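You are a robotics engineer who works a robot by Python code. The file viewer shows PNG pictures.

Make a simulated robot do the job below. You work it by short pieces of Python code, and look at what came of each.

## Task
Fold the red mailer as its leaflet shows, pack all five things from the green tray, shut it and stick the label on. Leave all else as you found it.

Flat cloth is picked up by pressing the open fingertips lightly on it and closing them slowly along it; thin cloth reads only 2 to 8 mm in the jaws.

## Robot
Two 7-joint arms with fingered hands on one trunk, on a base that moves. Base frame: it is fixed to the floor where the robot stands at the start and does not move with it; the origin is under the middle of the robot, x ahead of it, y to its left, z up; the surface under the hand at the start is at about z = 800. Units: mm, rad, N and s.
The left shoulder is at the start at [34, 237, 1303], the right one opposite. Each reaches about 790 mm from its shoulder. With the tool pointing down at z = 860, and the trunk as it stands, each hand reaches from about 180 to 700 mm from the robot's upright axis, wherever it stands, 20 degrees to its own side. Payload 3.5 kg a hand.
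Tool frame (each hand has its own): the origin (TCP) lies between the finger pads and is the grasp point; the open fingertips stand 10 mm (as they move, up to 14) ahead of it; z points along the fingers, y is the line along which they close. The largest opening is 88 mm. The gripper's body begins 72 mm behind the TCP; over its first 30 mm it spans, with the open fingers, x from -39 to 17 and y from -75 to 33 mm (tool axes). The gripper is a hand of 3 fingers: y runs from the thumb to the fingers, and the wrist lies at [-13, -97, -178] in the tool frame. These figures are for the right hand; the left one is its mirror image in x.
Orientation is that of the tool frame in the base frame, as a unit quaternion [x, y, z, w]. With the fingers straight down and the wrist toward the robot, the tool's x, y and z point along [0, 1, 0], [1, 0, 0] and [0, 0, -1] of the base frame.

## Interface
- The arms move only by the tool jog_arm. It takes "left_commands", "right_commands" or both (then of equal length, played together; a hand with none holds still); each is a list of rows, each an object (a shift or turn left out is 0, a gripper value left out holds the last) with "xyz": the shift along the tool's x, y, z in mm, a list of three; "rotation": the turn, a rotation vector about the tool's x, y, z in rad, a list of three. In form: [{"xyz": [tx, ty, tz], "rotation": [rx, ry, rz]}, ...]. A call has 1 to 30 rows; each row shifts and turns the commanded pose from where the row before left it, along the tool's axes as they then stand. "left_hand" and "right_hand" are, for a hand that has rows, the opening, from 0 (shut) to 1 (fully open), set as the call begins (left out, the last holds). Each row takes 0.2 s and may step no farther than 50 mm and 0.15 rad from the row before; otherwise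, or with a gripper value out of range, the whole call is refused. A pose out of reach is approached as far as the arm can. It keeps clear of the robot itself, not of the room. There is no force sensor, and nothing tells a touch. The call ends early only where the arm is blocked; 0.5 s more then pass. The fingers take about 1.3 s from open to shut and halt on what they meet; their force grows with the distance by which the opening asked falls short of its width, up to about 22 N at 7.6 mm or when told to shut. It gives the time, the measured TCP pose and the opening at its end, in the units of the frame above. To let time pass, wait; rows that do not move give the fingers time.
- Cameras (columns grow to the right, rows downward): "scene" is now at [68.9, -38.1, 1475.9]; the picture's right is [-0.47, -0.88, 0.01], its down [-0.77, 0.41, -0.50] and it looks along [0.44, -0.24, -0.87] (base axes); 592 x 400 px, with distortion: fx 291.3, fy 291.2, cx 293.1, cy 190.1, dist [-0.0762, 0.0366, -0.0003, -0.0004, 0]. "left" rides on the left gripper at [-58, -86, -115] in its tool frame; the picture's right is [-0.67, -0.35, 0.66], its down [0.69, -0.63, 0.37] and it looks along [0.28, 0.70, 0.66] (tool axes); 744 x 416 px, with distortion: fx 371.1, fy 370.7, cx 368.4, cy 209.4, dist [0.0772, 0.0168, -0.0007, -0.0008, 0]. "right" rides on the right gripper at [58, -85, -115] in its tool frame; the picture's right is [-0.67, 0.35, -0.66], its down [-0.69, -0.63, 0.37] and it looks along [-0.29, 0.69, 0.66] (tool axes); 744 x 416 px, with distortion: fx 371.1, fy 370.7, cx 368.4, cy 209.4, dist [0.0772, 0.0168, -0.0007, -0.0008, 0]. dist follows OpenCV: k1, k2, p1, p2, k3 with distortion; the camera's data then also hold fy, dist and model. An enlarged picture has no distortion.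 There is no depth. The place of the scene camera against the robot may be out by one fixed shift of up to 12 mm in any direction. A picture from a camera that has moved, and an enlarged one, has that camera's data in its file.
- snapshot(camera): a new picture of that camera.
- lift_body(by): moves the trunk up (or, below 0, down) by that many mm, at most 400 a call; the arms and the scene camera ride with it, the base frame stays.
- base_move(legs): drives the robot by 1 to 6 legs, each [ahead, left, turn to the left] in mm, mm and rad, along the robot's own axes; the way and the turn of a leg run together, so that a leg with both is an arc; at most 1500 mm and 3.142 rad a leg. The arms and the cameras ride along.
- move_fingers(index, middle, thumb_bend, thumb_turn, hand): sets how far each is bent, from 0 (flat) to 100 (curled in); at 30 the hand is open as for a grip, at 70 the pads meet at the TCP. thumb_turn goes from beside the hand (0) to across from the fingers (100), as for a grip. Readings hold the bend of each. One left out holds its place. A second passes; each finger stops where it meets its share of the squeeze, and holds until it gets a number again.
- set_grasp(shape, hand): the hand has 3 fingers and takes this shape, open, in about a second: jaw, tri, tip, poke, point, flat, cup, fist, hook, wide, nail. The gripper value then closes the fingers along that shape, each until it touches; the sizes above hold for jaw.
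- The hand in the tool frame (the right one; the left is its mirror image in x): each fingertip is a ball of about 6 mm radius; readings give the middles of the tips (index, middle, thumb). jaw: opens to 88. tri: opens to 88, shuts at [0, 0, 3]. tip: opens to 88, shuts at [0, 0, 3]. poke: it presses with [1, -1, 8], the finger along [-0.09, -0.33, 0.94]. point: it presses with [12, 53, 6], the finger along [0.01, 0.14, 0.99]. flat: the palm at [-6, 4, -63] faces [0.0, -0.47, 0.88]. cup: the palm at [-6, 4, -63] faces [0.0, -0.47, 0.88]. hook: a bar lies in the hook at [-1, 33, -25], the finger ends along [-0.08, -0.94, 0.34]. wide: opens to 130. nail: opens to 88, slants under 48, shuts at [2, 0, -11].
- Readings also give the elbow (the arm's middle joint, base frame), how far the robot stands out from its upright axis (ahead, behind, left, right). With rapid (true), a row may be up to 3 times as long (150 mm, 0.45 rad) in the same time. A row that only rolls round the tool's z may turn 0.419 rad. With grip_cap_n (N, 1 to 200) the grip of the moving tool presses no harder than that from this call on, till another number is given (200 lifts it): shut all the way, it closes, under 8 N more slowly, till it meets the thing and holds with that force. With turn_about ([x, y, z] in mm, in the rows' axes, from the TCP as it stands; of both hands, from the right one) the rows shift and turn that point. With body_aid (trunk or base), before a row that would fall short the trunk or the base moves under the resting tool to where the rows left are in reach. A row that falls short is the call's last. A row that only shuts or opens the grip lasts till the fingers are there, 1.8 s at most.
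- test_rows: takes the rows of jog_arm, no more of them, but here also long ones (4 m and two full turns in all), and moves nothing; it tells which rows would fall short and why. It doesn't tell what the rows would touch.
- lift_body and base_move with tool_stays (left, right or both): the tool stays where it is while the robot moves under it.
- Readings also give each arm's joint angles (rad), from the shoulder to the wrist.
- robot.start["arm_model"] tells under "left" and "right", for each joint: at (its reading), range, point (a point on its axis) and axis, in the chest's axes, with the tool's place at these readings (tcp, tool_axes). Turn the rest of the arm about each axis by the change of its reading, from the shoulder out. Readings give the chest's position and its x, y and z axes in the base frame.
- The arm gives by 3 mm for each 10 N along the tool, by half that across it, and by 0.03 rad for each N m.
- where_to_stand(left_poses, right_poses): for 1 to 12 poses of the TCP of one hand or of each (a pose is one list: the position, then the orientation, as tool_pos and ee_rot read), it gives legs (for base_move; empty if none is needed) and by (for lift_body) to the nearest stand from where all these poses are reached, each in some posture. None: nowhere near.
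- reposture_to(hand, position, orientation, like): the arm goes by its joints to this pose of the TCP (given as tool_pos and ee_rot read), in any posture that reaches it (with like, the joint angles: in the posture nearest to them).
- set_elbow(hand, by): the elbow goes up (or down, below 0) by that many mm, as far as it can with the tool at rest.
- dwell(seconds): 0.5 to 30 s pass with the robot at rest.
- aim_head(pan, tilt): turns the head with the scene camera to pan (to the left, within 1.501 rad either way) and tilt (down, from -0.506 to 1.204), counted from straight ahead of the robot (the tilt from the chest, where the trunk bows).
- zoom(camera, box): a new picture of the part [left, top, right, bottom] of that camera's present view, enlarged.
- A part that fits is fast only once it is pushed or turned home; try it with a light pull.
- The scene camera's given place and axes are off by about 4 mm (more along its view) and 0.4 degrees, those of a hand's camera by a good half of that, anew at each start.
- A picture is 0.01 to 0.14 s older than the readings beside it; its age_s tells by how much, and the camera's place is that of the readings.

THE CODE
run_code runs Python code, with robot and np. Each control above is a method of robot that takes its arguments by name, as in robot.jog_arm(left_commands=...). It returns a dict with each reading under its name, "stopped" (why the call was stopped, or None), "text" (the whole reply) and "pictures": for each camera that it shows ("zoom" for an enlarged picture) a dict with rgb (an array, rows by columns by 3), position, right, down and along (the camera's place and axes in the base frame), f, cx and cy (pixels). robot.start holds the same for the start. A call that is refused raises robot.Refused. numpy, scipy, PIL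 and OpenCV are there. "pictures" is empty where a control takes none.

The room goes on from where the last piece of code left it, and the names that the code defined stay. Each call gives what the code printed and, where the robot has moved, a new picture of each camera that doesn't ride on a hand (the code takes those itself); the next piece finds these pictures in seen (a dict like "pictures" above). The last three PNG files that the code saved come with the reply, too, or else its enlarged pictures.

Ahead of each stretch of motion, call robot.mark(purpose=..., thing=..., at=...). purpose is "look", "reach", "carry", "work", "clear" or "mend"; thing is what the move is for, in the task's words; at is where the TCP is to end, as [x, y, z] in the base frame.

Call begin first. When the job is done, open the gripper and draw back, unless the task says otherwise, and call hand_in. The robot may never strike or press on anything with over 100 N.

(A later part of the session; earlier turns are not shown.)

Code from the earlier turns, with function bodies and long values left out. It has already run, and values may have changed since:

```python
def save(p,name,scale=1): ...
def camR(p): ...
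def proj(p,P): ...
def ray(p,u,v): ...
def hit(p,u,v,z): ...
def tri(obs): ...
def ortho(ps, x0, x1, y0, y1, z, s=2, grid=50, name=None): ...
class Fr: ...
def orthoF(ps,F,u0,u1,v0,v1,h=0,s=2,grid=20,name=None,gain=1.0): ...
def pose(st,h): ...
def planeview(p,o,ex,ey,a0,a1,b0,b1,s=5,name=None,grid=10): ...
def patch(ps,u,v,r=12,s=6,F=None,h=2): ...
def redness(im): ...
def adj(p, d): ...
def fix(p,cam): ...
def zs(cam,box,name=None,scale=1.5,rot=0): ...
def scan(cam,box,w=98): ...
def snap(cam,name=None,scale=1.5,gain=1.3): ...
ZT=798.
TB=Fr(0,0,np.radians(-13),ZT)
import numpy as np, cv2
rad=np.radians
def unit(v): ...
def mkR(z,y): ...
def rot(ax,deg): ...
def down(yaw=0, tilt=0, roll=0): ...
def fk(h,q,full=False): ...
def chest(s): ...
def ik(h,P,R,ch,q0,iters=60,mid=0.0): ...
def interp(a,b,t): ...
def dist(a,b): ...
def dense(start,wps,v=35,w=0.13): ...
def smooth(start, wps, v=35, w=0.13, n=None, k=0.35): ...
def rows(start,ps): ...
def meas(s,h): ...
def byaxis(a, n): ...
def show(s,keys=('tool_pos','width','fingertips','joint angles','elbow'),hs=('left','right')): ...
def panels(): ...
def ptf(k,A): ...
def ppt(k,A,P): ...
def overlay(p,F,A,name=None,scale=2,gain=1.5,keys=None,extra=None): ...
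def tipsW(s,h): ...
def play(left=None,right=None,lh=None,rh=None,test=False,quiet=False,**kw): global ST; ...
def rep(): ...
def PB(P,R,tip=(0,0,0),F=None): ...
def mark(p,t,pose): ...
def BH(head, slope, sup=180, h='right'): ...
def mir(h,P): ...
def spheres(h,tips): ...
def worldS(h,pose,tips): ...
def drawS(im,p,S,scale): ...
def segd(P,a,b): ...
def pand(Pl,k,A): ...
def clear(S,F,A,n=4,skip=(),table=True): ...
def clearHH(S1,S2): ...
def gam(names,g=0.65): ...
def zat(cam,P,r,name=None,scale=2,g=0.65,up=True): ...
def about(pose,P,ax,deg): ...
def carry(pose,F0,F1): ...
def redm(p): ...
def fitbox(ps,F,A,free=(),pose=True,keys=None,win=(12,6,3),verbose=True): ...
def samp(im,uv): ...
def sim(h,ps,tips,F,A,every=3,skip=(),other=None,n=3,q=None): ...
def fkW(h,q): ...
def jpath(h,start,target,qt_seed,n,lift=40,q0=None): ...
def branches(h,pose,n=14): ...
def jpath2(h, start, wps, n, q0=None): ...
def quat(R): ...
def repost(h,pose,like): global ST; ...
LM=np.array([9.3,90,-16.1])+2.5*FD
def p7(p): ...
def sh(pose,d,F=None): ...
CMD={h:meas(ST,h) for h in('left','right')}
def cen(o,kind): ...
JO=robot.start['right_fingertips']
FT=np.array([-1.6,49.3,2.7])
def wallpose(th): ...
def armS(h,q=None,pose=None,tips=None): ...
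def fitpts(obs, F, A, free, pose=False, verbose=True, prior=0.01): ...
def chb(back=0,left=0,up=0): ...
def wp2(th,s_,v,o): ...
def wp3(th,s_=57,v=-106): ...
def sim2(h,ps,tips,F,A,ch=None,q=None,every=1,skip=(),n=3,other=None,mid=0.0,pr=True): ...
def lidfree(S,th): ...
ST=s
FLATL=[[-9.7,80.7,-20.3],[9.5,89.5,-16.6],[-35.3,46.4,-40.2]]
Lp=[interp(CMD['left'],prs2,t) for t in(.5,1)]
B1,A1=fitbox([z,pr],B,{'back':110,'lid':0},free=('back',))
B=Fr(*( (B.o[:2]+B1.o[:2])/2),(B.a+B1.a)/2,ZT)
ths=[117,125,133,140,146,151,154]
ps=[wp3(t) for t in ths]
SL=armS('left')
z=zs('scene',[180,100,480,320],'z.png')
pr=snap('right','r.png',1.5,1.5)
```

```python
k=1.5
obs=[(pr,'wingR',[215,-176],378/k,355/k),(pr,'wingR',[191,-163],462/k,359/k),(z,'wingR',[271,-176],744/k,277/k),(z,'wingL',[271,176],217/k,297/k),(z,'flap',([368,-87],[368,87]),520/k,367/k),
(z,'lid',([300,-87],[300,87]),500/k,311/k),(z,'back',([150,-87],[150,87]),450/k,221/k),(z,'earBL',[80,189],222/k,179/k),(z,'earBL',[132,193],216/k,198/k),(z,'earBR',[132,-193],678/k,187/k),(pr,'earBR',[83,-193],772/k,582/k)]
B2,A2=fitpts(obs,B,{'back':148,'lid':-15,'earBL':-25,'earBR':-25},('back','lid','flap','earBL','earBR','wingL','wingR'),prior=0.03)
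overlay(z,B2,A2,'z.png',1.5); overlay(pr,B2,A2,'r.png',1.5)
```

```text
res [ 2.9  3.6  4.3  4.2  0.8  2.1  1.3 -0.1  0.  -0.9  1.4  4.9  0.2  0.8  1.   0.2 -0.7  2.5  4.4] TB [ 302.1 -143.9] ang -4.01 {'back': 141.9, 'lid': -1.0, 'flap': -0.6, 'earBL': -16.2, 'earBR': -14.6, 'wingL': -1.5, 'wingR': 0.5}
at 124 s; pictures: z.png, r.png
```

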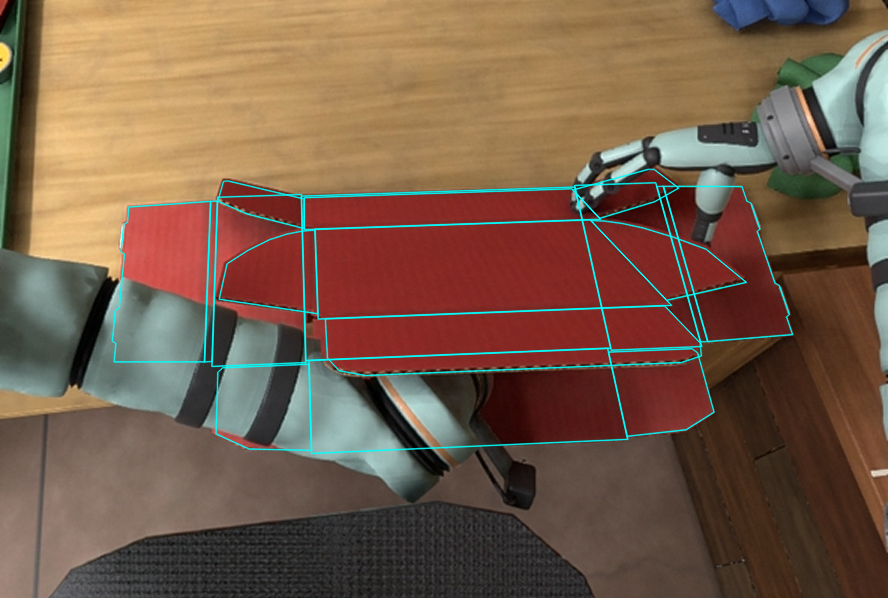

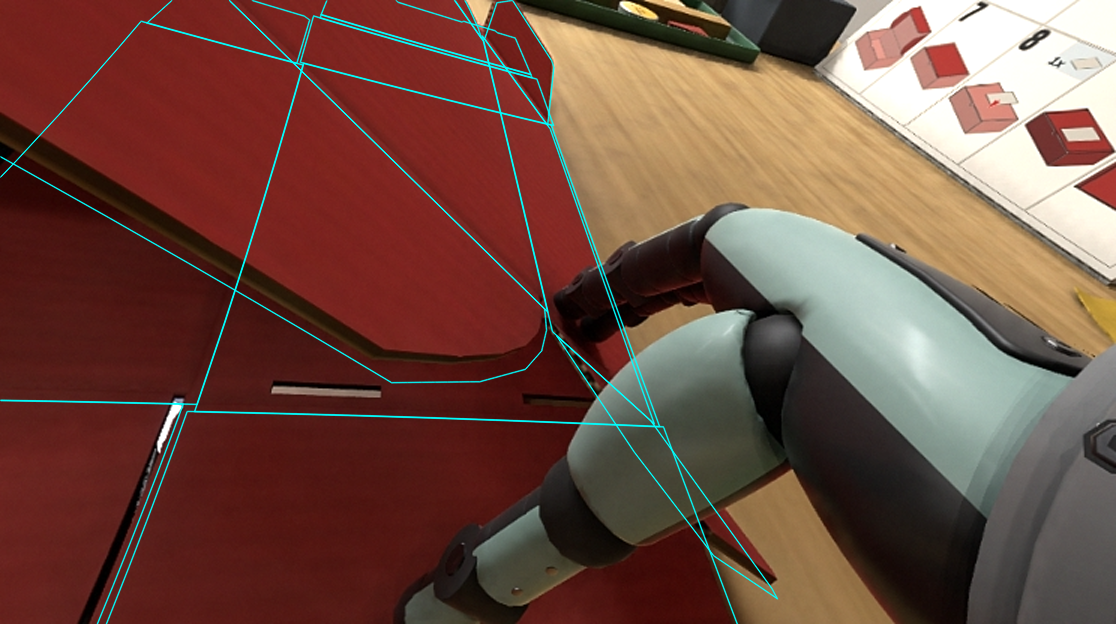

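```python
ths=[147,139,131,123,115,108,101,94,87,80,73.5,69,66]
ps=[wp3(t) for t in ths]
print([round(float(dist(a,b)[1]),3) for a,b in zip([CMD['right']]+ps,ps)])
mark('clear','back wall of the red mailer',ps[-1])
s=play(right=ps)
z=zs('scene',[180,20,480,280]); pr=snap('right'); pl=snap('left')
for b0 in (68,76,84,92):
    print(b0,end=' '); B1,A1=fitbox([z,pr],B,{'back':b0,'lid':-2},free=('back','lid'))
    print(clear(worldS('right',meas(ST,'right'),ST['right_fingertips']),B1,A1,4))
overlay(z,B1,A1,'z.png',1.5,keys=[]); overlay(pr,B1,A1,'r.png',1.5,keys=[])
```

```text
[0.088, 0.11, 0.113, 0.117, 0.118, 0.123, 0.123, 0.123, 0.125, 0.128, 0.119, 0.085, 0.062]
left B [-60.3 -40.  -30.8] err [ 4.3 -2.4 12.5] rot [-1.9 -3.4 -0.1] w 80.6 bend [1.0, 0.0, 32.0, 0.0]
    tips [[-2.6, -85.2, 9.9], [16.9, -75.8, 8.3], [-45.4, -84.1, 22.8]] tool [[-10.1, 80.6, -20.6], [8.5, 91.5, -18.1], [-33.9, 48.0, -39.8]] 
    q [1.056, 0.066, -1.751, 1.546, 0.272, -1.236, 2.053] elb [208. 189. 224.]
right B [  75.6 -129.8   81.9] err [-1.7 -0.9 -0.2] rot [ 0.2 -0.1 -0.2] w 86.0 bend [31.0, 30.0, 33.0, 97.0]
    tips [[108.7, -104.4, 54.3], [101.6, -108.4, 42.8], [42.6, -150.5, 114.1]] tool [[5.0, 49.7, 1.9], [-8.9, 50.6, 4.2], [0.7, -50.5, 1.3]] 
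    q [0.55, 0.665, -0.105, 0.942, 2.466, -2.093, 1.044] elb [ 124. -405.  204.]
68 fit n 358 med 1.52 TB [ 301.6 -142.7] ang -3.94 {'back': np.float64(67.3), 'lid': np.float64(-4.6)}
[('back:middleT', -1), ('back:indexT', 1), ('back:middle2', 3), ('earBR:middle2', 3)]
76 fit n 359 med 1.24 TB [ 301.8 -142.7] ang -4.01 {'back': np.float64(65.7), 'lid': np.float64(-1.9)}
[('back:middleT', -3), ('back:indexT', -1), ('back:middle2', 1), ('earBR:middle2', 2)]
84 fit n 251 med 1.67 TB [ 300.5 -142.8] ang -3.67 {'back': np.float64(67.5), 'lid': np.float64(13.3)}
[('back:middleT', 0), ('back:indexT', 2), ('back:middle2', 3), ('earBR:middle2', 4)]
92 fit n 229 med 1.64 TB [ 300.4 -142.5] ang -3.66 {'back': np.float64(82.6), 'lid': np.float64(19.3)}
[('wingR:thumb2', 1), ('wingR:thumb1', 5), ('earBR:palm', 8), ('back:middleT', 12)]
at 128 s; pictures: scene, z.png, r.png
```

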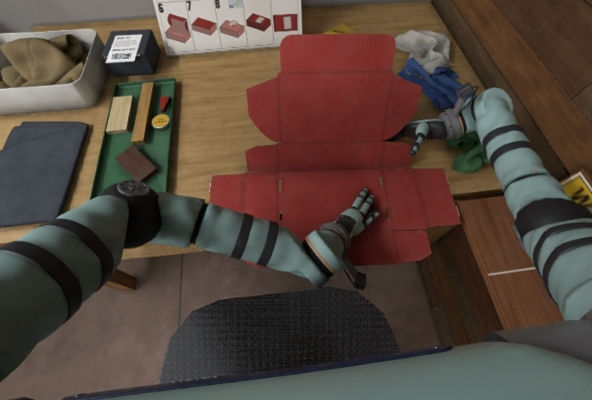

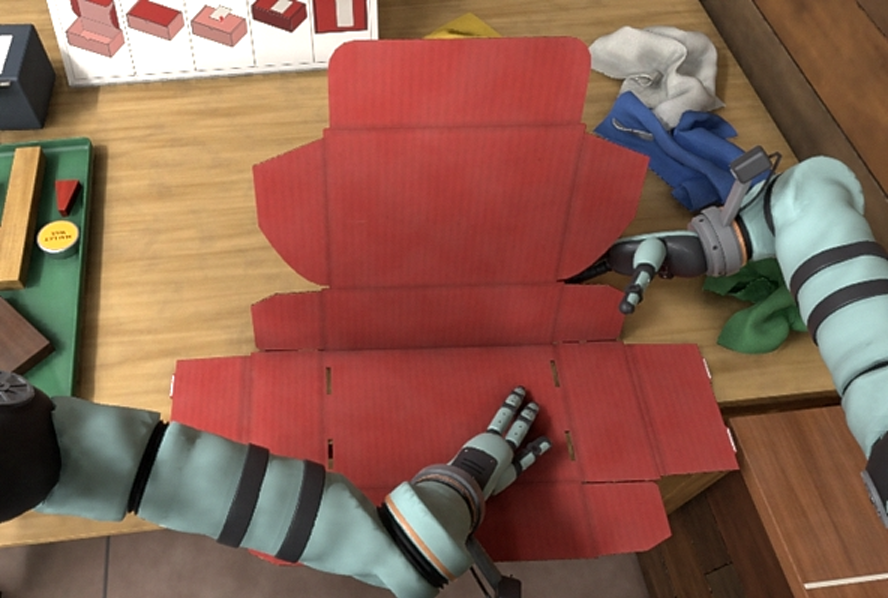

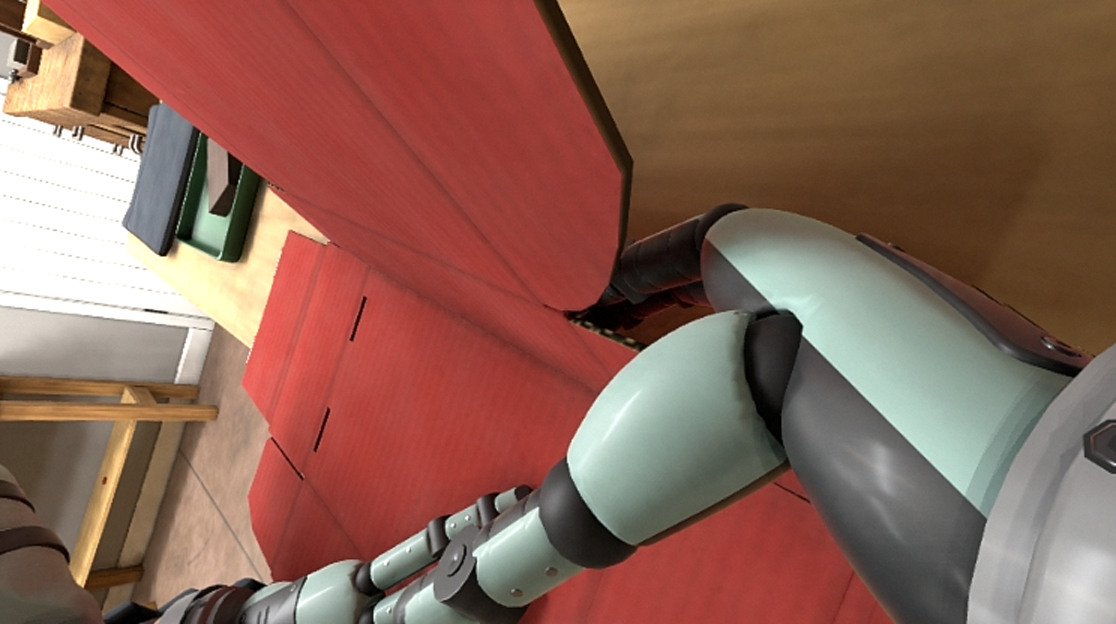

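```python
ps=[wp3(t) for t in (61,56,53)]
mark('clear','back wall of the red mailer',ps[-1])
s=play(right=ps,quiet=True)
z=zs('scene',[180,20,480,280]); pr=snap('right'); pl=snap('left')
for b0 in (56,61,66):
    print(b0,end=' '); B1,A1=fitbox([z,pr],B,{'back':b0,'lid':-3},free=('back','lid'))
    print(clear(worldS('right',meas(ST,'right'),ST['right_fingertips']),B1,A1,4))
B1,A1=fitbox([z,pr],B1,A1,free=('back','lid','earBL','earBR','flap'))
overlay(z,B1,A1,'z.png',1.5); overlay(pr,B1,A1,'r.png',1.5)
```

```text
56 fit n 349 med 1.08 TB [ 301.3 -143.2] ang -3.88 {'back': np.float64(65.7), 'lid': np.float64(-14.6)}
[('earBR:palm', 1), ('wingR:palm', 5), ('back:middleT', 10), ('back:middle2', 12)]
61 fit n 376 med 1.0 TB [ 302.  -142.8] ang -4.06 {'back': np.float64(66.3), 'lid': np.float64(-3.8)}
[('earBR:palm', 1), ('wingR:thumb1', 6), ('wingR:palm', 7), ('back:middleT', 10)]
66 fit n 371 med 0.98 TB [ 302.  -142.8] ang -4.07 {'back': np.float64(66.2), 'lid': np.float64(-3.7)}
[('earBR:palm', 1), ('wingR:thumb1', 6), ('wingR:palm', 7), ('back:middleT', 10)]
fit n 373 med 0.86 TB [ 301.8 -142.9] ang -4.01 {'back': np.float64(66.4), 'lid': np.float64(-3.7), 'earBL': np.float64(-5.4), 'earBR': np.float64(-1.4), 'flap': np.float64(-3.2)}
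at 129 s; pictures: scene, z.png, r.png
```

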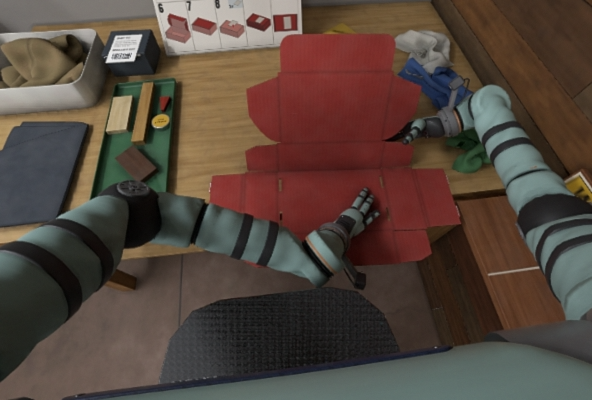

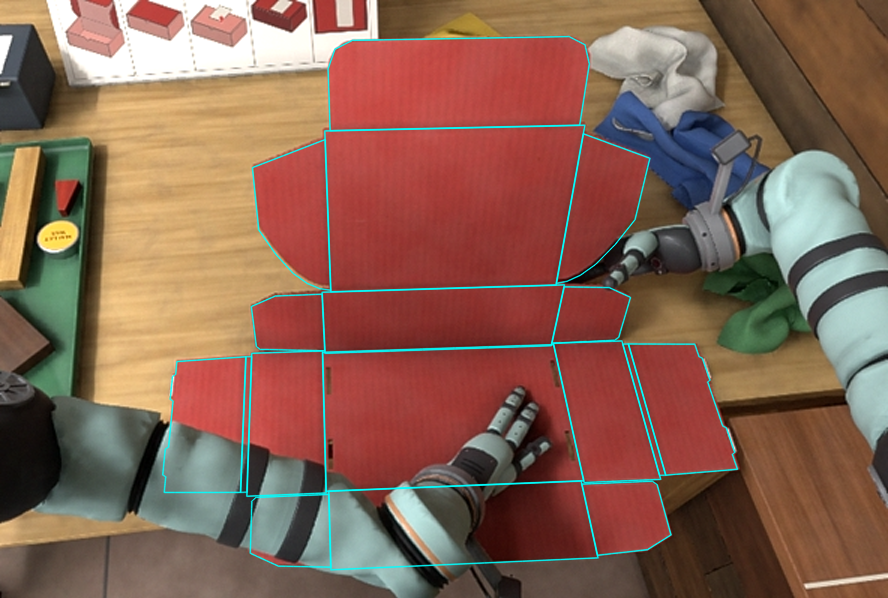

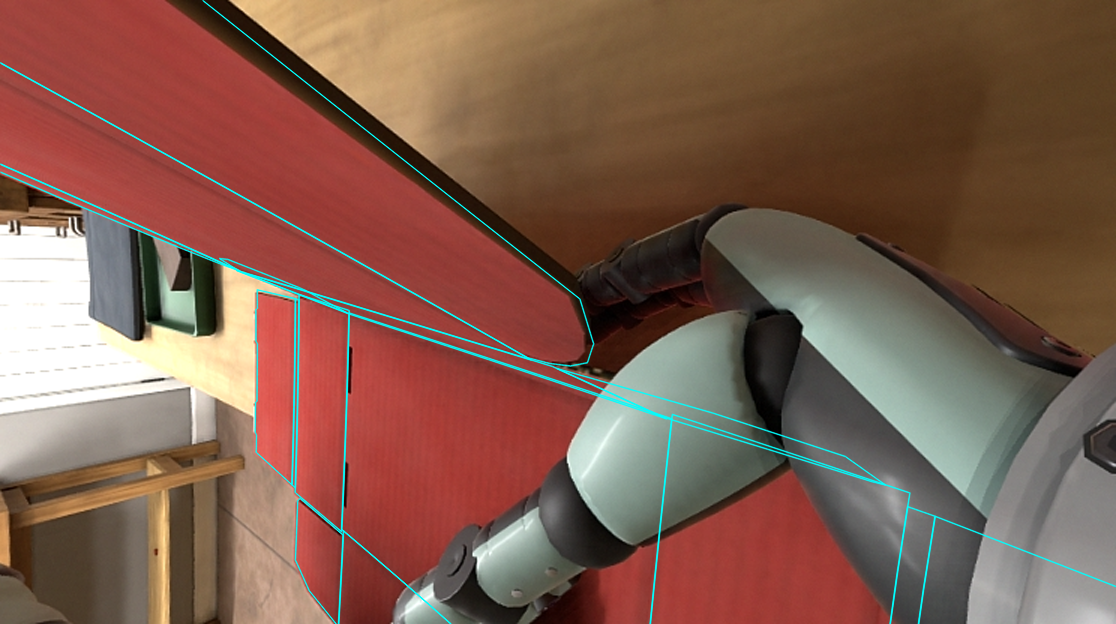

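```python
B=Fr(*B1.o[:2],B1.a,ZT); A={'back':66.3,'lid':-3.7,'flap':-2,'earBL':-4,'earBR':-3}
def fw(th,s_=61,v=85):
    o=[np.interp(th,[0,45,90,140],y) for y in ([-72,-70,-66,-66],[15,22,31,42],[35,35,30,20])]
    t=rad(th)-np.arcsin(7.3/s_); return PB([-76.7-s_*np.cos(t),v,1.1+s_*np.sin(t)],BH(*o,'left'),LM)
# right: out from behind the wall, over, down on the base
R0=CMD['right']
r1=PB([128,-165,78],BH(95,31,128),FT); r2=PB([112,-225,118],BH(92,36,92),FT); r3=PB([45,-170,140],BH(90,45,40),FT)
RH=PB([14,0,15],down(90)); r4=sh(RH,[0,-30,55]); 
Rp=smooth(R0,[r1,r2,r3,r4,sh(RH,[0,0,8])],v=36,w=0.135)
L0=CMD['left']
l1=PB([12,-70,35],BH(-39,40,10,'left'),LM); l2=PB([-90,30,55],BH(-58,28,25,'left'),LM); l3=sh(fw(0),[-30,8,12]); l4=sh(fw(0),[-22,5,-7]); l5=sh(fw(0),[0,0,-6])
Lp=smooth(L0,[l1,l2,l3,l4,l5],v=26,w=0.1)
print(len(Rp),len(Lp))
q,SLs=sim2('left',Lp,FLATL,B,A,every=2)
off=5
q,SRs=sim2('right',Rp,JO,B,A,every=2,other=[SLs[0]]*off+SLs)
ths=[0,20,45,70,90,115,140]
ql,_=sim2('left',Lp,FLATL,B,A,pr=False)
sim2('left',[fw(t) for t in ths],FLATL,B,[dict(A,front=t) for t in ths],q=ql,other=SRs[-1],n=4);
```

```text
21 14
0 [ 1.08  0.07 -1.74  1.56  0.37 -1.23  2.01] e0/0 elb [208. 187. 229.] wr [149. -74. 126.] [('base:middleT', -6), ('table:middleT', -4), ('base:indexT', -2)] 
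2 [ 1.07  0.2  -1.72  1.79  0.33 -1.28  2.06] e0/0 elb [217. 225. 234.] wr [135. -38. 152.] [('base:middleT', 29), ('table:middleT', 31), ('base:middle2', 33)] 
4 [ 1.01  0.36 -1.78  1.98  0.12 -1.2   2.12] e0/0 elb [211. 278. 229.] wr [114.  21. 145.] [('base:middleT', 38), ('base:middle2', 40), ('base:indexT', 43)] 
6 [ 0.94  0.52 -1.86  2.09 -0.17 -1.06  2.19] e0/0 elb [195. 330. 227.] wr [ 94.  78. 131.] [('front:middleT', 42), ('base:middleT', 42), ('front:palm', 42)] 
8 [ 0.84  0.66 -1.91  2.09 -0.59 -0.84  2.34] e0/0 elb [164. 376. 221.] wr [ 78. 130.  99.] [('earFL:palm', 29), ('front:middleT', 30), ('front:middle2', 31)] 
10 [ 0.69  0.75 -1.9   1.97 -1.2  -0.63  2.7 ] e0/0 elb [123. 409. 209.] wr [ 65. 175.  53.] [('front:middleT', 8), ('front:middle2', 9), ('earFL:middle2', 19)] 
12 [ 0.49  0.8  -1.68  1.82 -1.72 -0.39  2.97] e23/5 elb [ 75. 428. 194.] wr [ 79. 201.  17.] [('front:middle2', 5), ('front:middleT', 7), ('earFL:middle2', 11)] 
13 [ 0.5   0.8  -1.65  1.81 -1.72 -0.37  2.97] e26/6 elb [ 77. 426. 194.] wr [ 90. 199.  18.] [('front:indexT', 1), ('front:index2', 2), ('front:middle2', 4)] 
0 [ 0.62  0.71 -0.17  0.84  2.49 -2.09  1.23] e0/0 elb [ 136. -411.  225.] wr [ 408. -480.  164.] [('earBR:middleT', 9), ('back:middleT', 10), ('earBR:middle2', 12)] ('middleT', 'middleT', 109)
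2 [ 0.7   0.85 -0.3   0.75  2.66 -2.15  1.01] e0/0 elb [ 144. -436.  262.] wr [ 409. -529.  202.] [('wingR:indexT', 9), ('wingR:index2', 14), ('earBR:middleT', 17)] ('middleT', 'middleT', 155)
4 [ 0.68  0.94 -0.33  0.79  2.7  -2.15  0.76] e0/0 elb [ 134. -454.  277.] wr [ 399. -552.  226.] [('wingR:indexT', 25), ('wingR:index2', 26), ('wingR:middleT', 35)] ('middleT', 'middleT', 178)
6 [ 0.62  0.99 -0.27  0.91  2.68 -2.14  0.56] e0/0 elb [ 116. -468.  279.] wr [ 387. -558.  247.] [('wingR:index2', 38), ('wingR:indexT', 38), ('wingR:middleT', 45)] ('indexT', 'middleT', 183)
8 [ 0.52  1.01 -0.18  1.11  2.61 -2.1   0.4 ] e0/0 elb [  94. -477.  272.] wr [ 374. -541.  265.] [('wingR:index2', 44), ('wingR:middle2', 45), ('wingR:middleT', 47)] ('indexT', 'middleT', 206)
10 [ 0.43  1.   -0.09  1.32  2.52 -2.06  0.25] e0/0 elb [  72. -482.  262.] wr [ 357. -517.  281.] [('wingR:middle2', 50), ('wingR:middleT', 55), ('wingR:middle1', 57)] ('indexT', 'middleT', 229)
12 [ 0.35  0.96 -0.01  1.52  2.42 -2.03  0.11] e0/0 elb [  56. -478.  245.] wr [ 339. -482.  290.] [('wingR:middle2', 63), ('wingR:middleT', 65), ('wingR:middle1', 65)] ('indexT', 'middleT', 246)
14 [ 0.32  0.84 -0.    1.71  2.25 -2.01 -0.01] e0/0 elb [  53. -457.  216.] wr [ 330. -422.  284.] [('wingR:middleT', 71), ('lid:middleT', 71), ('wingR:middle2', 71)] ('indexT', 'middleT', 244)
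16 [ 0.33  0.67 -0.08  1.83  2.03 -2.   -0.12] e0/0 elb [  61. -417.  181.] wr [ 326. -345.  267.] [('back:middleT', 69), ('lid:middleT', 70), ('lid:middle2', 70)] ('indexT', 'middleT', 234)
18 [ 0.34  0.49 -0.18  1.86  1.79 -1.99 -0.27] e0/0 elb [  65. -368.  151.] wr [ 320. -272.  241.] [('base:middleT', 50), ('base:indexT', 51), ('table:middleT', 52)] ('indexT', 'middleT', 164)
20 [ 0.31  0.36 -0.21  1.78  1.62 -1.93 -0.4 ] e0/0 elb [  58. -333.  133.] wr [ 322. -241.  201.] [('base:middleT', 9), ('base:indexT', 10), ('table:middleT', 11)] ('indexT', 'middleT', 141)
0 [ 0.5   0.8  -1.65  1.83 -1.72 -0.36  2.97] e22/5 elb [ 77. 427. 195.] wr [ 90. 197.  23.] [('front:middle2', -2), ('front:middleT', 0), ('front:indexT', 0), ('earFL:middle2', 1)] ('middleT', 'indexT', 140)
1 [ 0.42  0.82 -1.53  1.95 -1.51 -0.21  2.68] e0/0 elb [ 59. 433. 191.] wr [ 85. 183.  53.] [('front:middle2', 0), ('front:middleT', 0), ('front:indexT', 3), ('earFL:middle2', 4)] ('middleT', 'index2', 136)
2 [ 0.62  0.85 -1.68  2.1  -0.85 -0.4   2.26] e0/0 elb [107. 434. 220.] wr [ 93. 177.  93.] [('front:middleT', 0), ('front:middle2', 1), ('earFL:middle2', 8), ('front:indexT', 9)] ('middleT', 'index2', 124)
3 [ 0.84  0.85 -1.81  2.2  -0.5  -0.59  2.15] e0/0 elb [154. 423. 253.] wr [108. 168. 130.] [('front:middleT', 0), ('front:middle2', 3), ('earFL:middle2', 12), ('front:indexT', 16)] ('middleT', 'index2', 104)
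4 [ 0.97  0.84 -1.85  2.23 -0.29 -0.68  2.11] e0/0 elb [182. 411. 277.] wr [125. 159. 151.] [('front:middleT', 0), ('front:middle2', 5), ('earFL:middle2', 16), ('front:indexT', 20)] ('middleT', 'index2', 85)
5 [ 1.16  0.81 -1.92  2.2  -0.11 -0.68  2.04] e0/0 elb [215. 391. 315.] wr [158. 150. 169.] [('front:middleT', 1), ('front:middle2', 6), ('earFL:middle2', 18), ('front:indexT', 22)] ('middleT', 'index2', 61)
6 [ 1.32  0.76 -1.99  2.13  0.02 -0.63  1.98] e0/0 elb [240. 365. 346.] wr [188. 140. 176.] [('front:middleT', 1), ('front:middle2', 7), ('front:indexT', 19), ('earFL:middle2', 19)] ('middleT', 'index2', 43)
at 129 s; pictures: none, as the robot has not moved
```

```python
def fw(th,s_=61,v=88):
    o=[np.interp(th,[0,45,90,140],y) for y in ([-60,-60,-60,-62],[32,33,36,43],[15,18,20,18])]
    t=rad(th)-np.arcsin(7.3/s_); return PB([-76.7-s_*np.cos(t),v,1.1+s_*np.sin(t)],BH(*o,'left'),LM)
l1=PB([10,-68,33],BH(-40,41,9,'left'),LM); l2=PB([-85,25,50],BH(-52,36,12,'left'),LM); l3=sh(fw(0),[-27,8,22]); l4=sh(fw(0),[-24,10,-6]); l5=sh(fw(0),[-6,3,-11])
Lp=smooth(L0,[l1,l2,l3,l4,l5],v=24,w=0.1)
print(len(Rp),len(Lp))
ql,SLs=sim2('left',Lp,FLATL,B,A,every=1)
ths=[0,20,45,70,90,115,140]
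sim2('left',[fw(t) for t in ths],FLATL,B,[dict(A,front=t) for t in ths],q=ql,other=SRs[-1],n=4);
Lp2=[L0]*6+Lp
play(left=Lp2,right=Rp,test=True)
```

```text
21 15
0 [ 1.08  0.07 -1.74  1.56  0.38 -1.22  2.01] e0/0 elb [209. 187. 230.] wr [150. -73. 125.] [('base:middleT', -7), ('table:middleT', -6), ('base:indexT', -4)] 
1 [ 1.11  0.11 -1.71  1.66  0.42 -1.27  2.  ] e0/0 elb [218. 198. 239.] wr [148. -66. 147.] [('base:middleT', 14), ('table:middleT', 16), ('base:indexT', 18)] 
2 [ 1.11  0.18 -1.72  1.77  0.4  -1.3   2.01] e0/0 elb [222. 217. 242.] wr [139. -44. 156.] [('base:middleT', 26), ('table:middleT', 28), ('base:middle2', 29)] 
3 [ 1.09  0.25 -1.75  1.87  0.36 -1.31  2.03] e0/0 elb [223. 238. 241.] wr [129. -21. 158.] [('base:middleT', 30), ('table:middleT', 32), ('base:middle2', 34)] 
4 [ 1.08  0.31 -1.78  1.96  0.3  -1.31  2.04] e0/0 elb [222. 258. 241.] wr [118.   3. 158.] [('base:middleT', 33), ('base:middle2', 37), ('base:indexT', 37)] 
5 [ 1.06  0.37 -1.81  2.04  0.23 -1.3   2.05] e0/0 elb [219. 277. 241.] wr [107.  27. 157.] [('base:middleT', 36), ('base:middle2', 40), ('base:indexT', 40)] 
6 [ 1.04  0.43 -1.85  2.11  0.15 -1.29  2.06] e0/0 elb [216. 297. 241.] wr [ 97.  50. 155.] [('base:middleT', 38), ('front:middleT', 38), ('front:middle2', 41)] 
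7 [ 1.02  0.49 -1.9   2.16  0.06 -1.26  2.07] e0/0 elb [210. 316. 241.] wr [ 86.  73. 151.] [('front:middleT', 37), ('base:middleT', 38), ('front:middle2', 40)] 
8 [ 1.    0.54 -1.95  2.19 -0.04 -1.23  2.08] e0/0 elb [203. 333. 240.] wr [ 75.  95. 144.] [('front:middleT', 33), ('front:middle2', 36), ('front:indexT', 37)] 
9 [ 0.96  0.59 -2.    2.21 -0.16 -1.2   2.1 ] e0/0 elb [194. 350. 238.] wr [ 64. 115. 134.] [('front:middleT', 27), ('front:middle2', 29), ('front:indexT', 31)] 
10 [ 0.93  0.63 -2.05  2.22 -0.28 -1.15  2.12] e0/0 elb [185. 365. 236.] wr [ 53. 136. 124.] [('front:middleT', 20), ('front:middle2', 22), ('front:indexT', 25)] 
11 [ 0.9   0.68 -2.1   2.21 -0.41 -1.11  2.16] e0/0 elb [175. 379. 235.] wr [ 42. 156. 112.] [('front:middleT', 12), ('front:middle2', 15), ('front:indexT', 26)] 
12 [ 0.87  0.7  -2.13  2.16 -0.52 -1.06  2.2 ] e0/0 elb [166. 387. 231.] wr [ 36. 170.  94.] [('front:middleT', 6), ('front:middle2', 12), ('earFL:middle2', 18)] 
13 [ 0.87  0.67 -2.12  2.08 -0.56 -1.01  2.24] e0/0 elb [167. 380. 227.] wr [ 46. 167.  76.] [('front:middle2', 6), ('front:middleT', 8), ('earFL:middle2', 12)] 
14 [ 0.88  0.66 -2.11  2.05 -0.56 -0.99  2.25] e0/0 elb [171. 376. 228.] wr [ 55. 163.  73.] [('front:middle2', 4), ('earFL:middle2', 6), ('front:middleT', 11)] 
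0 [ 0.91  0.66 -2.1   2.08 -0.51 -1.    2.23] e0/0 elb [177. 376. 234.] wr [ 61. 160.  84.] [('front:middle2', -8), ('front:middleT', 0), ('earFL:middle2', 0), ('front:indexT', 1)] ('middleT', 'indexT', 141)
1 [ 0.94  0.69 -2.09  2.17 -0.43 -1.03  2.2 ] e0/0 elb [183. 380. 245.] wr [ 62. 158. 107.] [('front:middle2', -4), ('front:middleT', 0), ('earFL:middle2', 3), ('front:indexT', 6)] ('middleT', 'index2', 137)
2 [ 1.    0.72 -2.06  2.25 -0.34 -1.04  2.18] e0/0 elb [193. 383. 262.] wr [ 72. 156. 134.] [('front:middleT', 0), ('front:middle2', 1), ('earFL:middle2', 7), ('front:indexT', 12)] ('middleT', 'index2', 124)
3 [ 1.09  0.74 -2.04  2.29 -0.22 -1.02  2.17] e0/0 elb [208. 381. 286.] wr [ 93. 151. 157.] [('front:middleT', 0), ('front:middle2', 3), ('earFL:middle2', 12), ('front:indexT', 17)] ('middleT', 'index2', 105)
4 [ 1.16  0.75 -2.02  2.29 -0.14 -0.97  2.17] e0/0 elb [219. 378. 305.] wr [114. 147. 169.] [('front:middleT', 0), ('front:middle2', 5), ('earFL:middle2', 15), ('front:indexT', 20)] ('middleT', 'index2', 86)
5 [ 1.28  0.75 -2.03  2.24 -0.04 -0.87  2.14] e0/0 elb [236. 366. 335.] wr [147. 142. 180.] [('front:middleT', 1), ('front:middle2', 7), ('earFL:middle2', 17), ('front:indexT', 21)] ('middleT', 'index2', 63)
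6 [ 1.37  0.71 -2.06  2.16  0.02 -0.76  2.11] e0/0 elb [248. 351. 355.] wr [177. 135. 179.] [('front:middleT', 1), ('front:middle2', 7), ('earFL:middle2', 18), ('front:indexT', 18)] ('middleT', 'index2', 45)
left hand would fall short: row 19, 20 (row 19: the arm would meet the robot's body; short by 8.0 mm and 0.0 rad; the last pose is in reach with the trunk moved by -50.0 mm; with body_aid the robot looks for a place from which the rows are in reach)
left fingertips at the last pose, as now bent (base frame): [[131.0, -72.0, 787.0], [152.0, -75.0, 784.0], [97.0, -45.0, 800.0]]
right fingertips at the last pose, as now bent (base frame): [[285.0, -162.0, 818.0], [299.0, -165.0, 816.0], [260.0, -259.0, 819.0]]
at 129 s; pictures: scene
```

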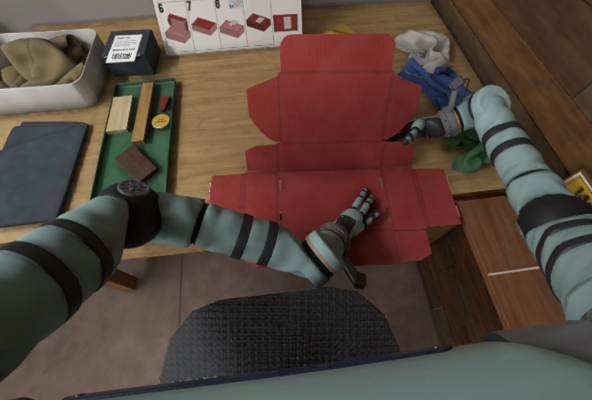

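```python
def fw(th,s_=61,v=94):
    o=[np.interp(th,[0,45,90,140],y) for y in ([-69,-67,-64,-63],[31,33,36,43],[15,18,20,18])]
    t=rad(th)-np.arcsin(7.3/s_); return PB([-76.7-s_*np.cos(t),v,1.1+s_*np.sin(t)],BH(*o,'left'),LM)
l1=PB([10,-68,33],BH(-41,41,9,'left'),LM); l2=PB([-85,30,50],BH(-58,36,12,'left'),LM); l3=sh(fw(0),[-26,4,23]); l4=sh(fw(0),[-25,6,-7]); l5=sh(fw(0),[-5,2,-15])
Lp=smooth(L0,[l1,l2,l3,l4,l5],v=24,w=0.1)
ql,SLs=sim2('left',Lp,FLATL,B,A,pr=False)
for i in range(len(Lp)-5,len(Lp)): print(i,clear(SLs[i],B,A,3))
print(ql.round(2))
Lp2=[L0]*6+Lp
play(left=Lp2,right=Rp,test=True)
play(left=Lp+[fw(t) for t in (5,25,45,65,85,105,125,140)],test=True)
```

```text
10 [('front:middleT', 20), ('front:middle2', 22), ('front:indexT', 25)]
11 [('front:middleT', 11), ('front:middle2', 15), ('earFL:middle2', 22)]
12 [('front:middleT', 6), ('front:middle2', 9), ('earFL:middle2', 14)]
13 [('front:middle2', 7), ('earFL:middle2', 9), ('front:middleT', 11)]
14 [('front:middle2', 6), ('earFL:middle2', 7), ('earFL:middle1', 8)]
[ 0.87  0.75 -2.03  1.99 -0.78 -0.66  2.19]
every row is in reach
left fingertips at the last pose, as now bent (base frame): [[134.0, -64.0, 783.0], [155.0, -71.0, 780.0], [106.0, -33.0, 795.0]]
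right fingertips at the last pose, as now bent (base frame): [[285.0, -162.0, 818.0], [299.0, -165.0, 816.0], [260.0, -259.0, 819.0]]
every row is in reach
left fingertips at the last pose, as now bent (base frame): [[236.0, -101.0, 853.0], [257.0, -105.0, 847.0], [204.0, -78.0, 873.0]]
at 129 s; pictures: scene
```

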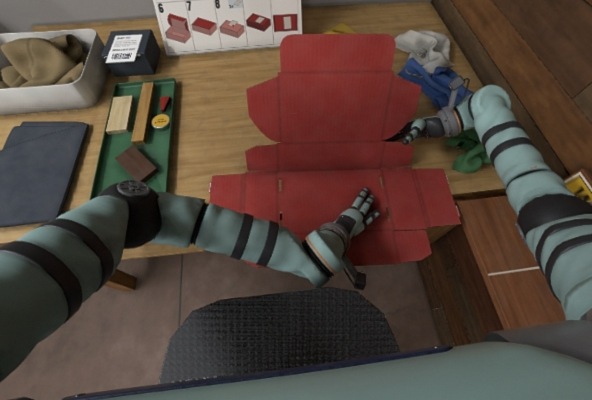

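```python
l3=sh(fw(0),[-28,4,23]); l4=sh(fw(0),[-27,6,-7])
Lp=[L0]*4+smooth(L0,[l1,l2,l3,l4,l5],v=24,w=0.1,n=22)
RHp=sh(RH,[0,0,-9])
Rp2=Rp+[sh(RH,[0,0,0]),sh(RH,[0,0,-6]),RHp]
ql,SLs=sim2('left',Lp,FLATL,B,A,pr=False); qr,SRs=sim2('right',Rp2,JO,B,A,pr=False)
print(len(Lp),len(Rp2),[clearHH(SLs[i],SRs[min(i,len(SRs)-1)])[2] for i in range(len(Lp))],[clear(SLs[i],B,A,1)[0][1] for i in range(len(Lp))])
mark('reach','front wall of the red mailer',Lp[-1])
s=play(left=Lp,right=Rp2)
z=zs('scene',[170,60,480,300]); pr=snap('right'); pl=snap('left','l.png',1.5,1.5)
B1,A1=fitbox([z],B,A,free=('back',))
overlay(z,B1,A1,'z.png',1.5)
```

```text
26 24 [114, 141, 160, 172, 181, 185, 186, 191, 194, 197, 200, 201, 196, 187, 173, 157, 144, 135, 131, 135, 146, 159, 167, 166, 154, 147] [-8, -8, -8, -8, -8, 3, 17, 24, 28, 31, 33, 35, 37, 38, 38, 37, 35, 31, 26, 21, 16, 11, 8, 10, 7, 6]
left B [-201.   159.2  -60.9] err [-2.7  1.   2.1] rot [-0.8 -0.8 -0.3] w 80.6 bend [1.0, 0.0, 32.0, 0.0]
    tips [[-168.0, 100.9, -11.9], [-151.2, 97.3, -14.3], [-205.2, 122.2, -0.5]] tool [[-9.3, 79.8, -21.0], [4.0, 90.4, -17.5], [-33.9, 48.0, -39.8]] 
    q [0.869, 0.763, -2.042, 2.007, -0.822, -0.67, 2.211] elb [163. 401. 241.]
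right B [13.1  2.5 12.1] err [-0.9  2.5  6.1] rot [ 1.4 -0.7 -0.2] w 80.1 bend [31.0, 31.0, 34.0, 97.0]
    tips [[8.3, 52.3, 11.3], [22.0, 51.9, 11.5], [12.2, -47.9, 9.6]] tool [[5.0, 49.7, 1.9], [-8.7, 49.4, 1.9], [0.7, -50.5, 1.3]] 
    q [0.276, 0.234, -0.105, 1.766, 1.573, -2.023, -0.454] elb [  46. -303.  120.]
fit n 117 med 0.56 TB [ 288.6 -127. ] ang -4.68 {'back': np.float64(67.2)}
at 135 s; pictures: scene, l.png, z.png
```

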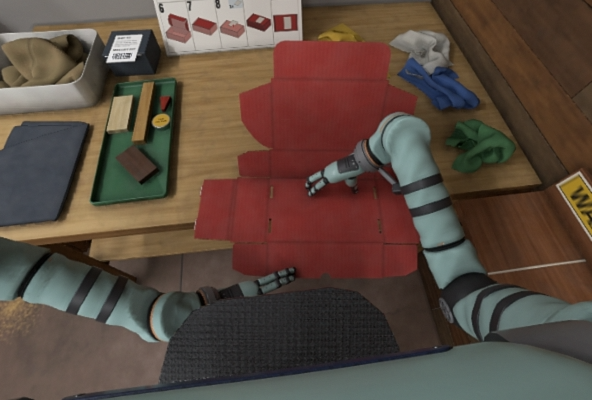

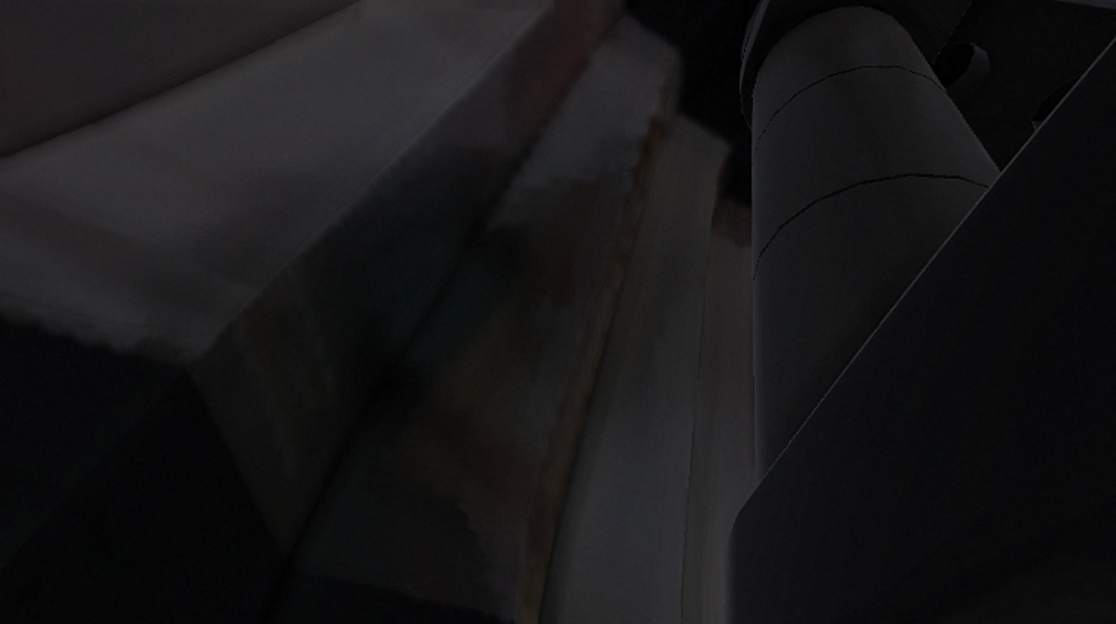

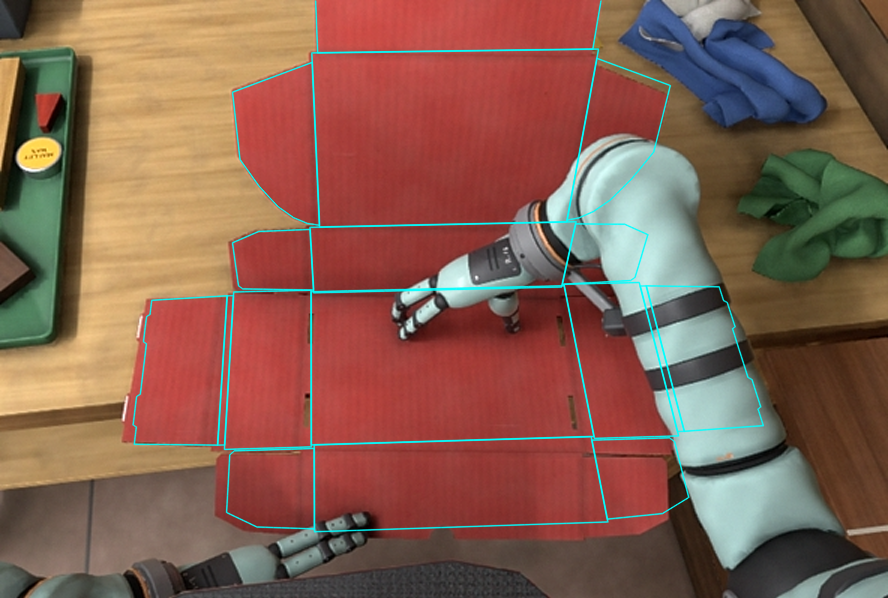

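```python
z=zs('scene',[170,30,480,300])
B2,A2=fitbox([z,pr],B1,dict(A,front=-8),free=('back','front'),win=(14,8,4))
B2,A2=fitbox([z,pr],B2,A2,free=('back','front','lid'),win=(8,4,3))
overlay(z,B2,A2,'z.png',1.5); overlay(pr,B2,A2,'r.png',1.5)
print(B2.l(tipsW(ST,'left')).round(1),B2.l(tipsW(ST,'right')).round(1))
print([B2.l(TB.w([281,y,0])).round(0) for y in(-400,-250,0,150)])
zz=zat('scene',tipsW(ST,'left')[1],50,'a.png',1.5)
```

```text
fit n 309 med 0.72 TB [ 281.5 -119.3] ang -6.68 {'back': np.float64(65.1), 'front': np.float64(-15.6)}
fit n 305 med 0.6 TB [ 281.5 -119.3] ang -6.63 {'back': np.float64(63.0), 'front': np.float64(-15.1), 'lid': np.float64(-0.3)}
[[-149.6   72.1  -11.9]
 [-132.6   69.2  -14.3]
 [-187.7   91.6   -0.5]] [[ 28.8  31.6  11.3]
 [ 42.5  31.9  11.5]
 [ 37.3 -68.3   9.6]]
[array([  32., -279.,    0.]), array([  15., -130.,    0.]), array([-14., 118.,   0.]), array([-32., 267.,   0.])]
at 135 s; pictures: z.png, r.png, a.png
```

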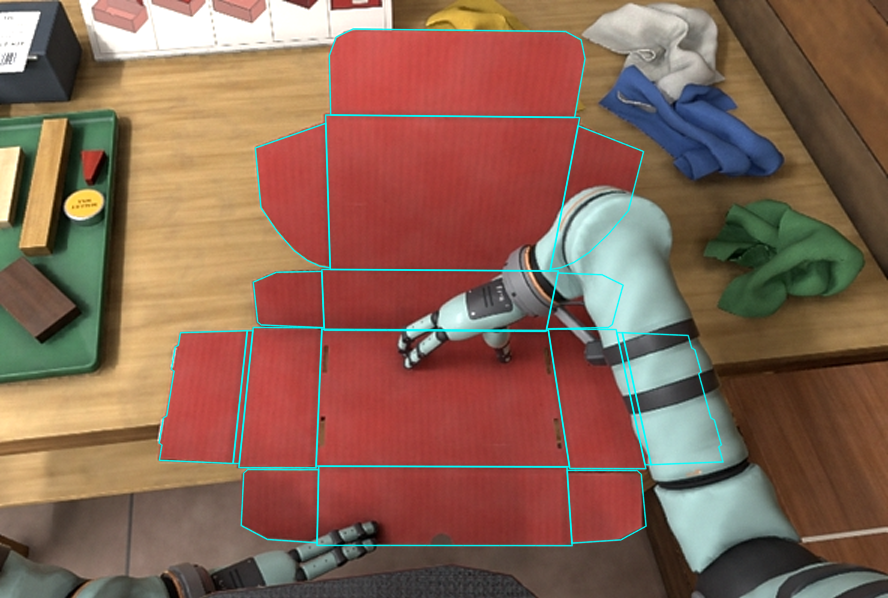

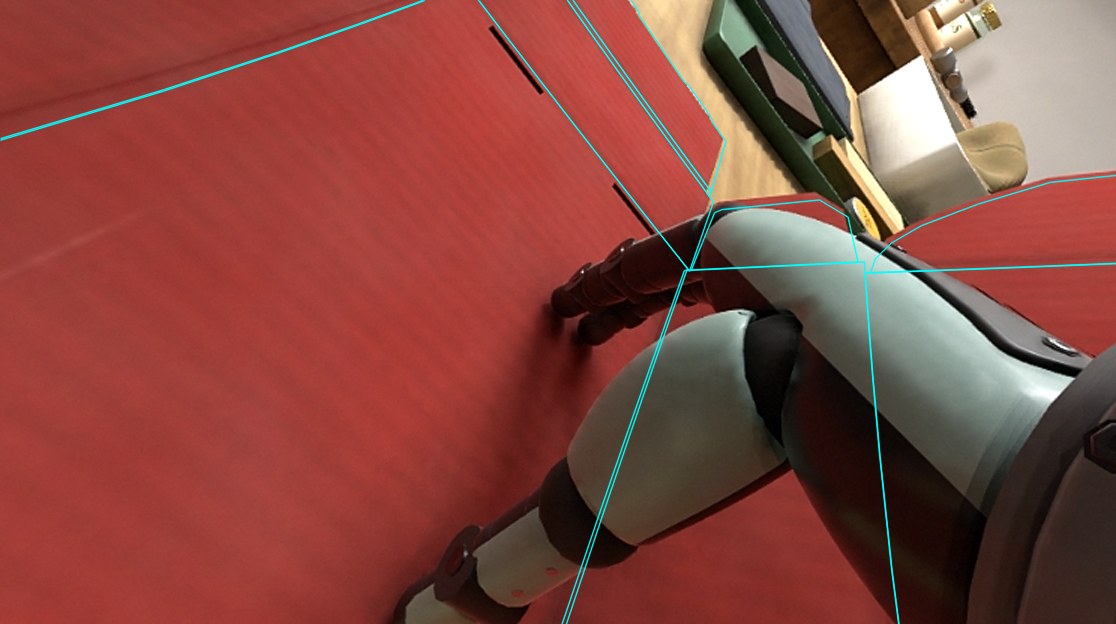

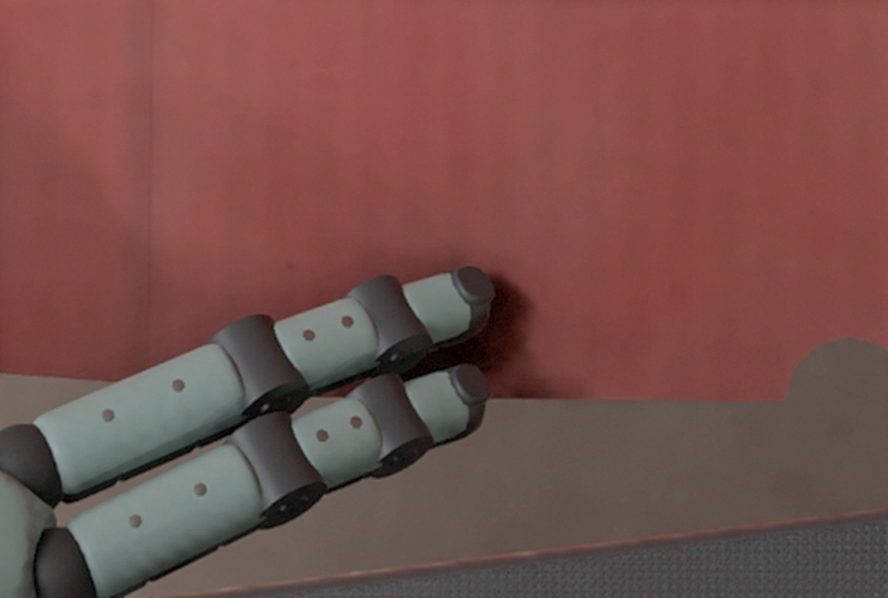

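```python
B=B2; A=dict(A,back=65,lid=-3,front=-5)
def FrT(x,y,a): 
    o=TB.w([x,y,0]); return Fr(o[0],o[1],TB.a+rad(a),ZT)
Bn=FrT(326,-124,0)
MT=np.array(JO[1])
c0=CMD['right']; up=(np.r_[c0[0][:2],ZT+19],c0[1])
ct=PB([73.5,30,15.5],down(95),MT); ct2=carry(ct,B,Bn)
RH=PB([22,5,15],down(90),F=Bn); RHp=sh(RH,[0,0,-9])
Rp=[c0,c0,interp(c0,up,.5),up]+[interp(up,ct,t) for t in(.3,.7,.95)]+[interp(ct,ct2,t) for t in(.15,.38,.62,.83,.96,1)]+smooth(ct2,[sh(RH,[12,0,8]),sh(RH,[0,0,3])],v=20)+[sh(RH,[0,0,-4]),RHp]
L0=CMD['left']; Lp=[sh(L0,[0,0,d]) for d in(8,20,30,34)]
print(B.l(ct[0]).round(1),len(Rp))
sim2('right',[ct],JO,B,A,n=5)
mark('mend','red mailer (push it back from the table edge)',Rp[-1])
s=play(left=Lp,right=Rp)
z=zs('scene',[170,20,480,290]); pr=snap('right')
B2,A2=fitbox([z,pr],Bn,A,free=('back','front'),win=(14,8,4))
B2,A2=fitbox([z,pr],B2,A2,free=('back','front','lid'),win=(8,4,3))
overlay(z,B2,A2,'z.png',1.5); overlay(pr,B2,A2,'r.png',1.5)
print(B2.l(tipsW(ST,'left')).round(1),B2.l(tipsW(ST,'right')).round(1))
```

```text
[ 69.4 -20.4  18.6] 19
0 [ 0.4   0.26 -0.1   1.61  1.62 -2.05 -0.49] e0/0 elb [  83. -301.  134.] wr [ 358. -245.  196.] [('back:thumbT', 1), ('back:middleT', 1), ('back:middle2', 4), ('lid:palm', 4), ('base:middleT', 5)] 
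left B [-181.5  128.2  -28.4] err [1.1 0.1 0.6] rot [ 0.1 -0.1 -0. ] w 80.6 bend [1.0, 0.0, 32.0, 0.0]
    tips [[-144.9, 70.9, 19.3], [-124.5, 71.1, 13.8], [-183.0, 90.1, 31.4]] tool [[-9.3, 79.8, -21.0], [9.0, 89.2, -16.1], [-33.9, 48.0, -39.8]] 
    q [0.956, 0.796, -2.073, 2.135, -0.668, -0.731, 2.145] elb [179. 405. 264.]
right B [67.   9.7 12.6] err [1.  1.7 6.6] rot [ 1.7 -0.6 -0.2] w 79.4 bend [31.0, 30.0, 36.0, 97.0]
    tips [[56.5, 58.6, 12.0], [69.8, 60.5, 11.0], [72.2, -40.2, 9.8]] tool [[5.0, 49.7, 1.9], [-8.4, 50.1, 3.1], [0.4, -50.2, 1.4]] 
    q [0.414, 0.243, -0.176, 1.604, 1.58, -1.958, -0.513] elb [  91. -296.  130.]
fit n 302 med 0.52 TB [ 326.5 -125.4] ang -1.1 {'back': np.float64(59.2), 'front': np.float64(-11.1)}
fit n 296 med 0.41 TB [ 326.3 -125.4] ang -1.09 {'back': np.float64(57.0), 'front': np.float64(-10.5), 'lid': np.float64(0.5)}
[[-182.3   89.7   19.3]
 [-162.    87.9   13.8]
 [-218.4  112.5   31.4]] [[ 16.9  58.   12. ]
 [ 30.3  58.6  11. ]
 [ 23.1 -41.8   9.8]]
at 140 s; pictures: scene, z.png, r.png
```

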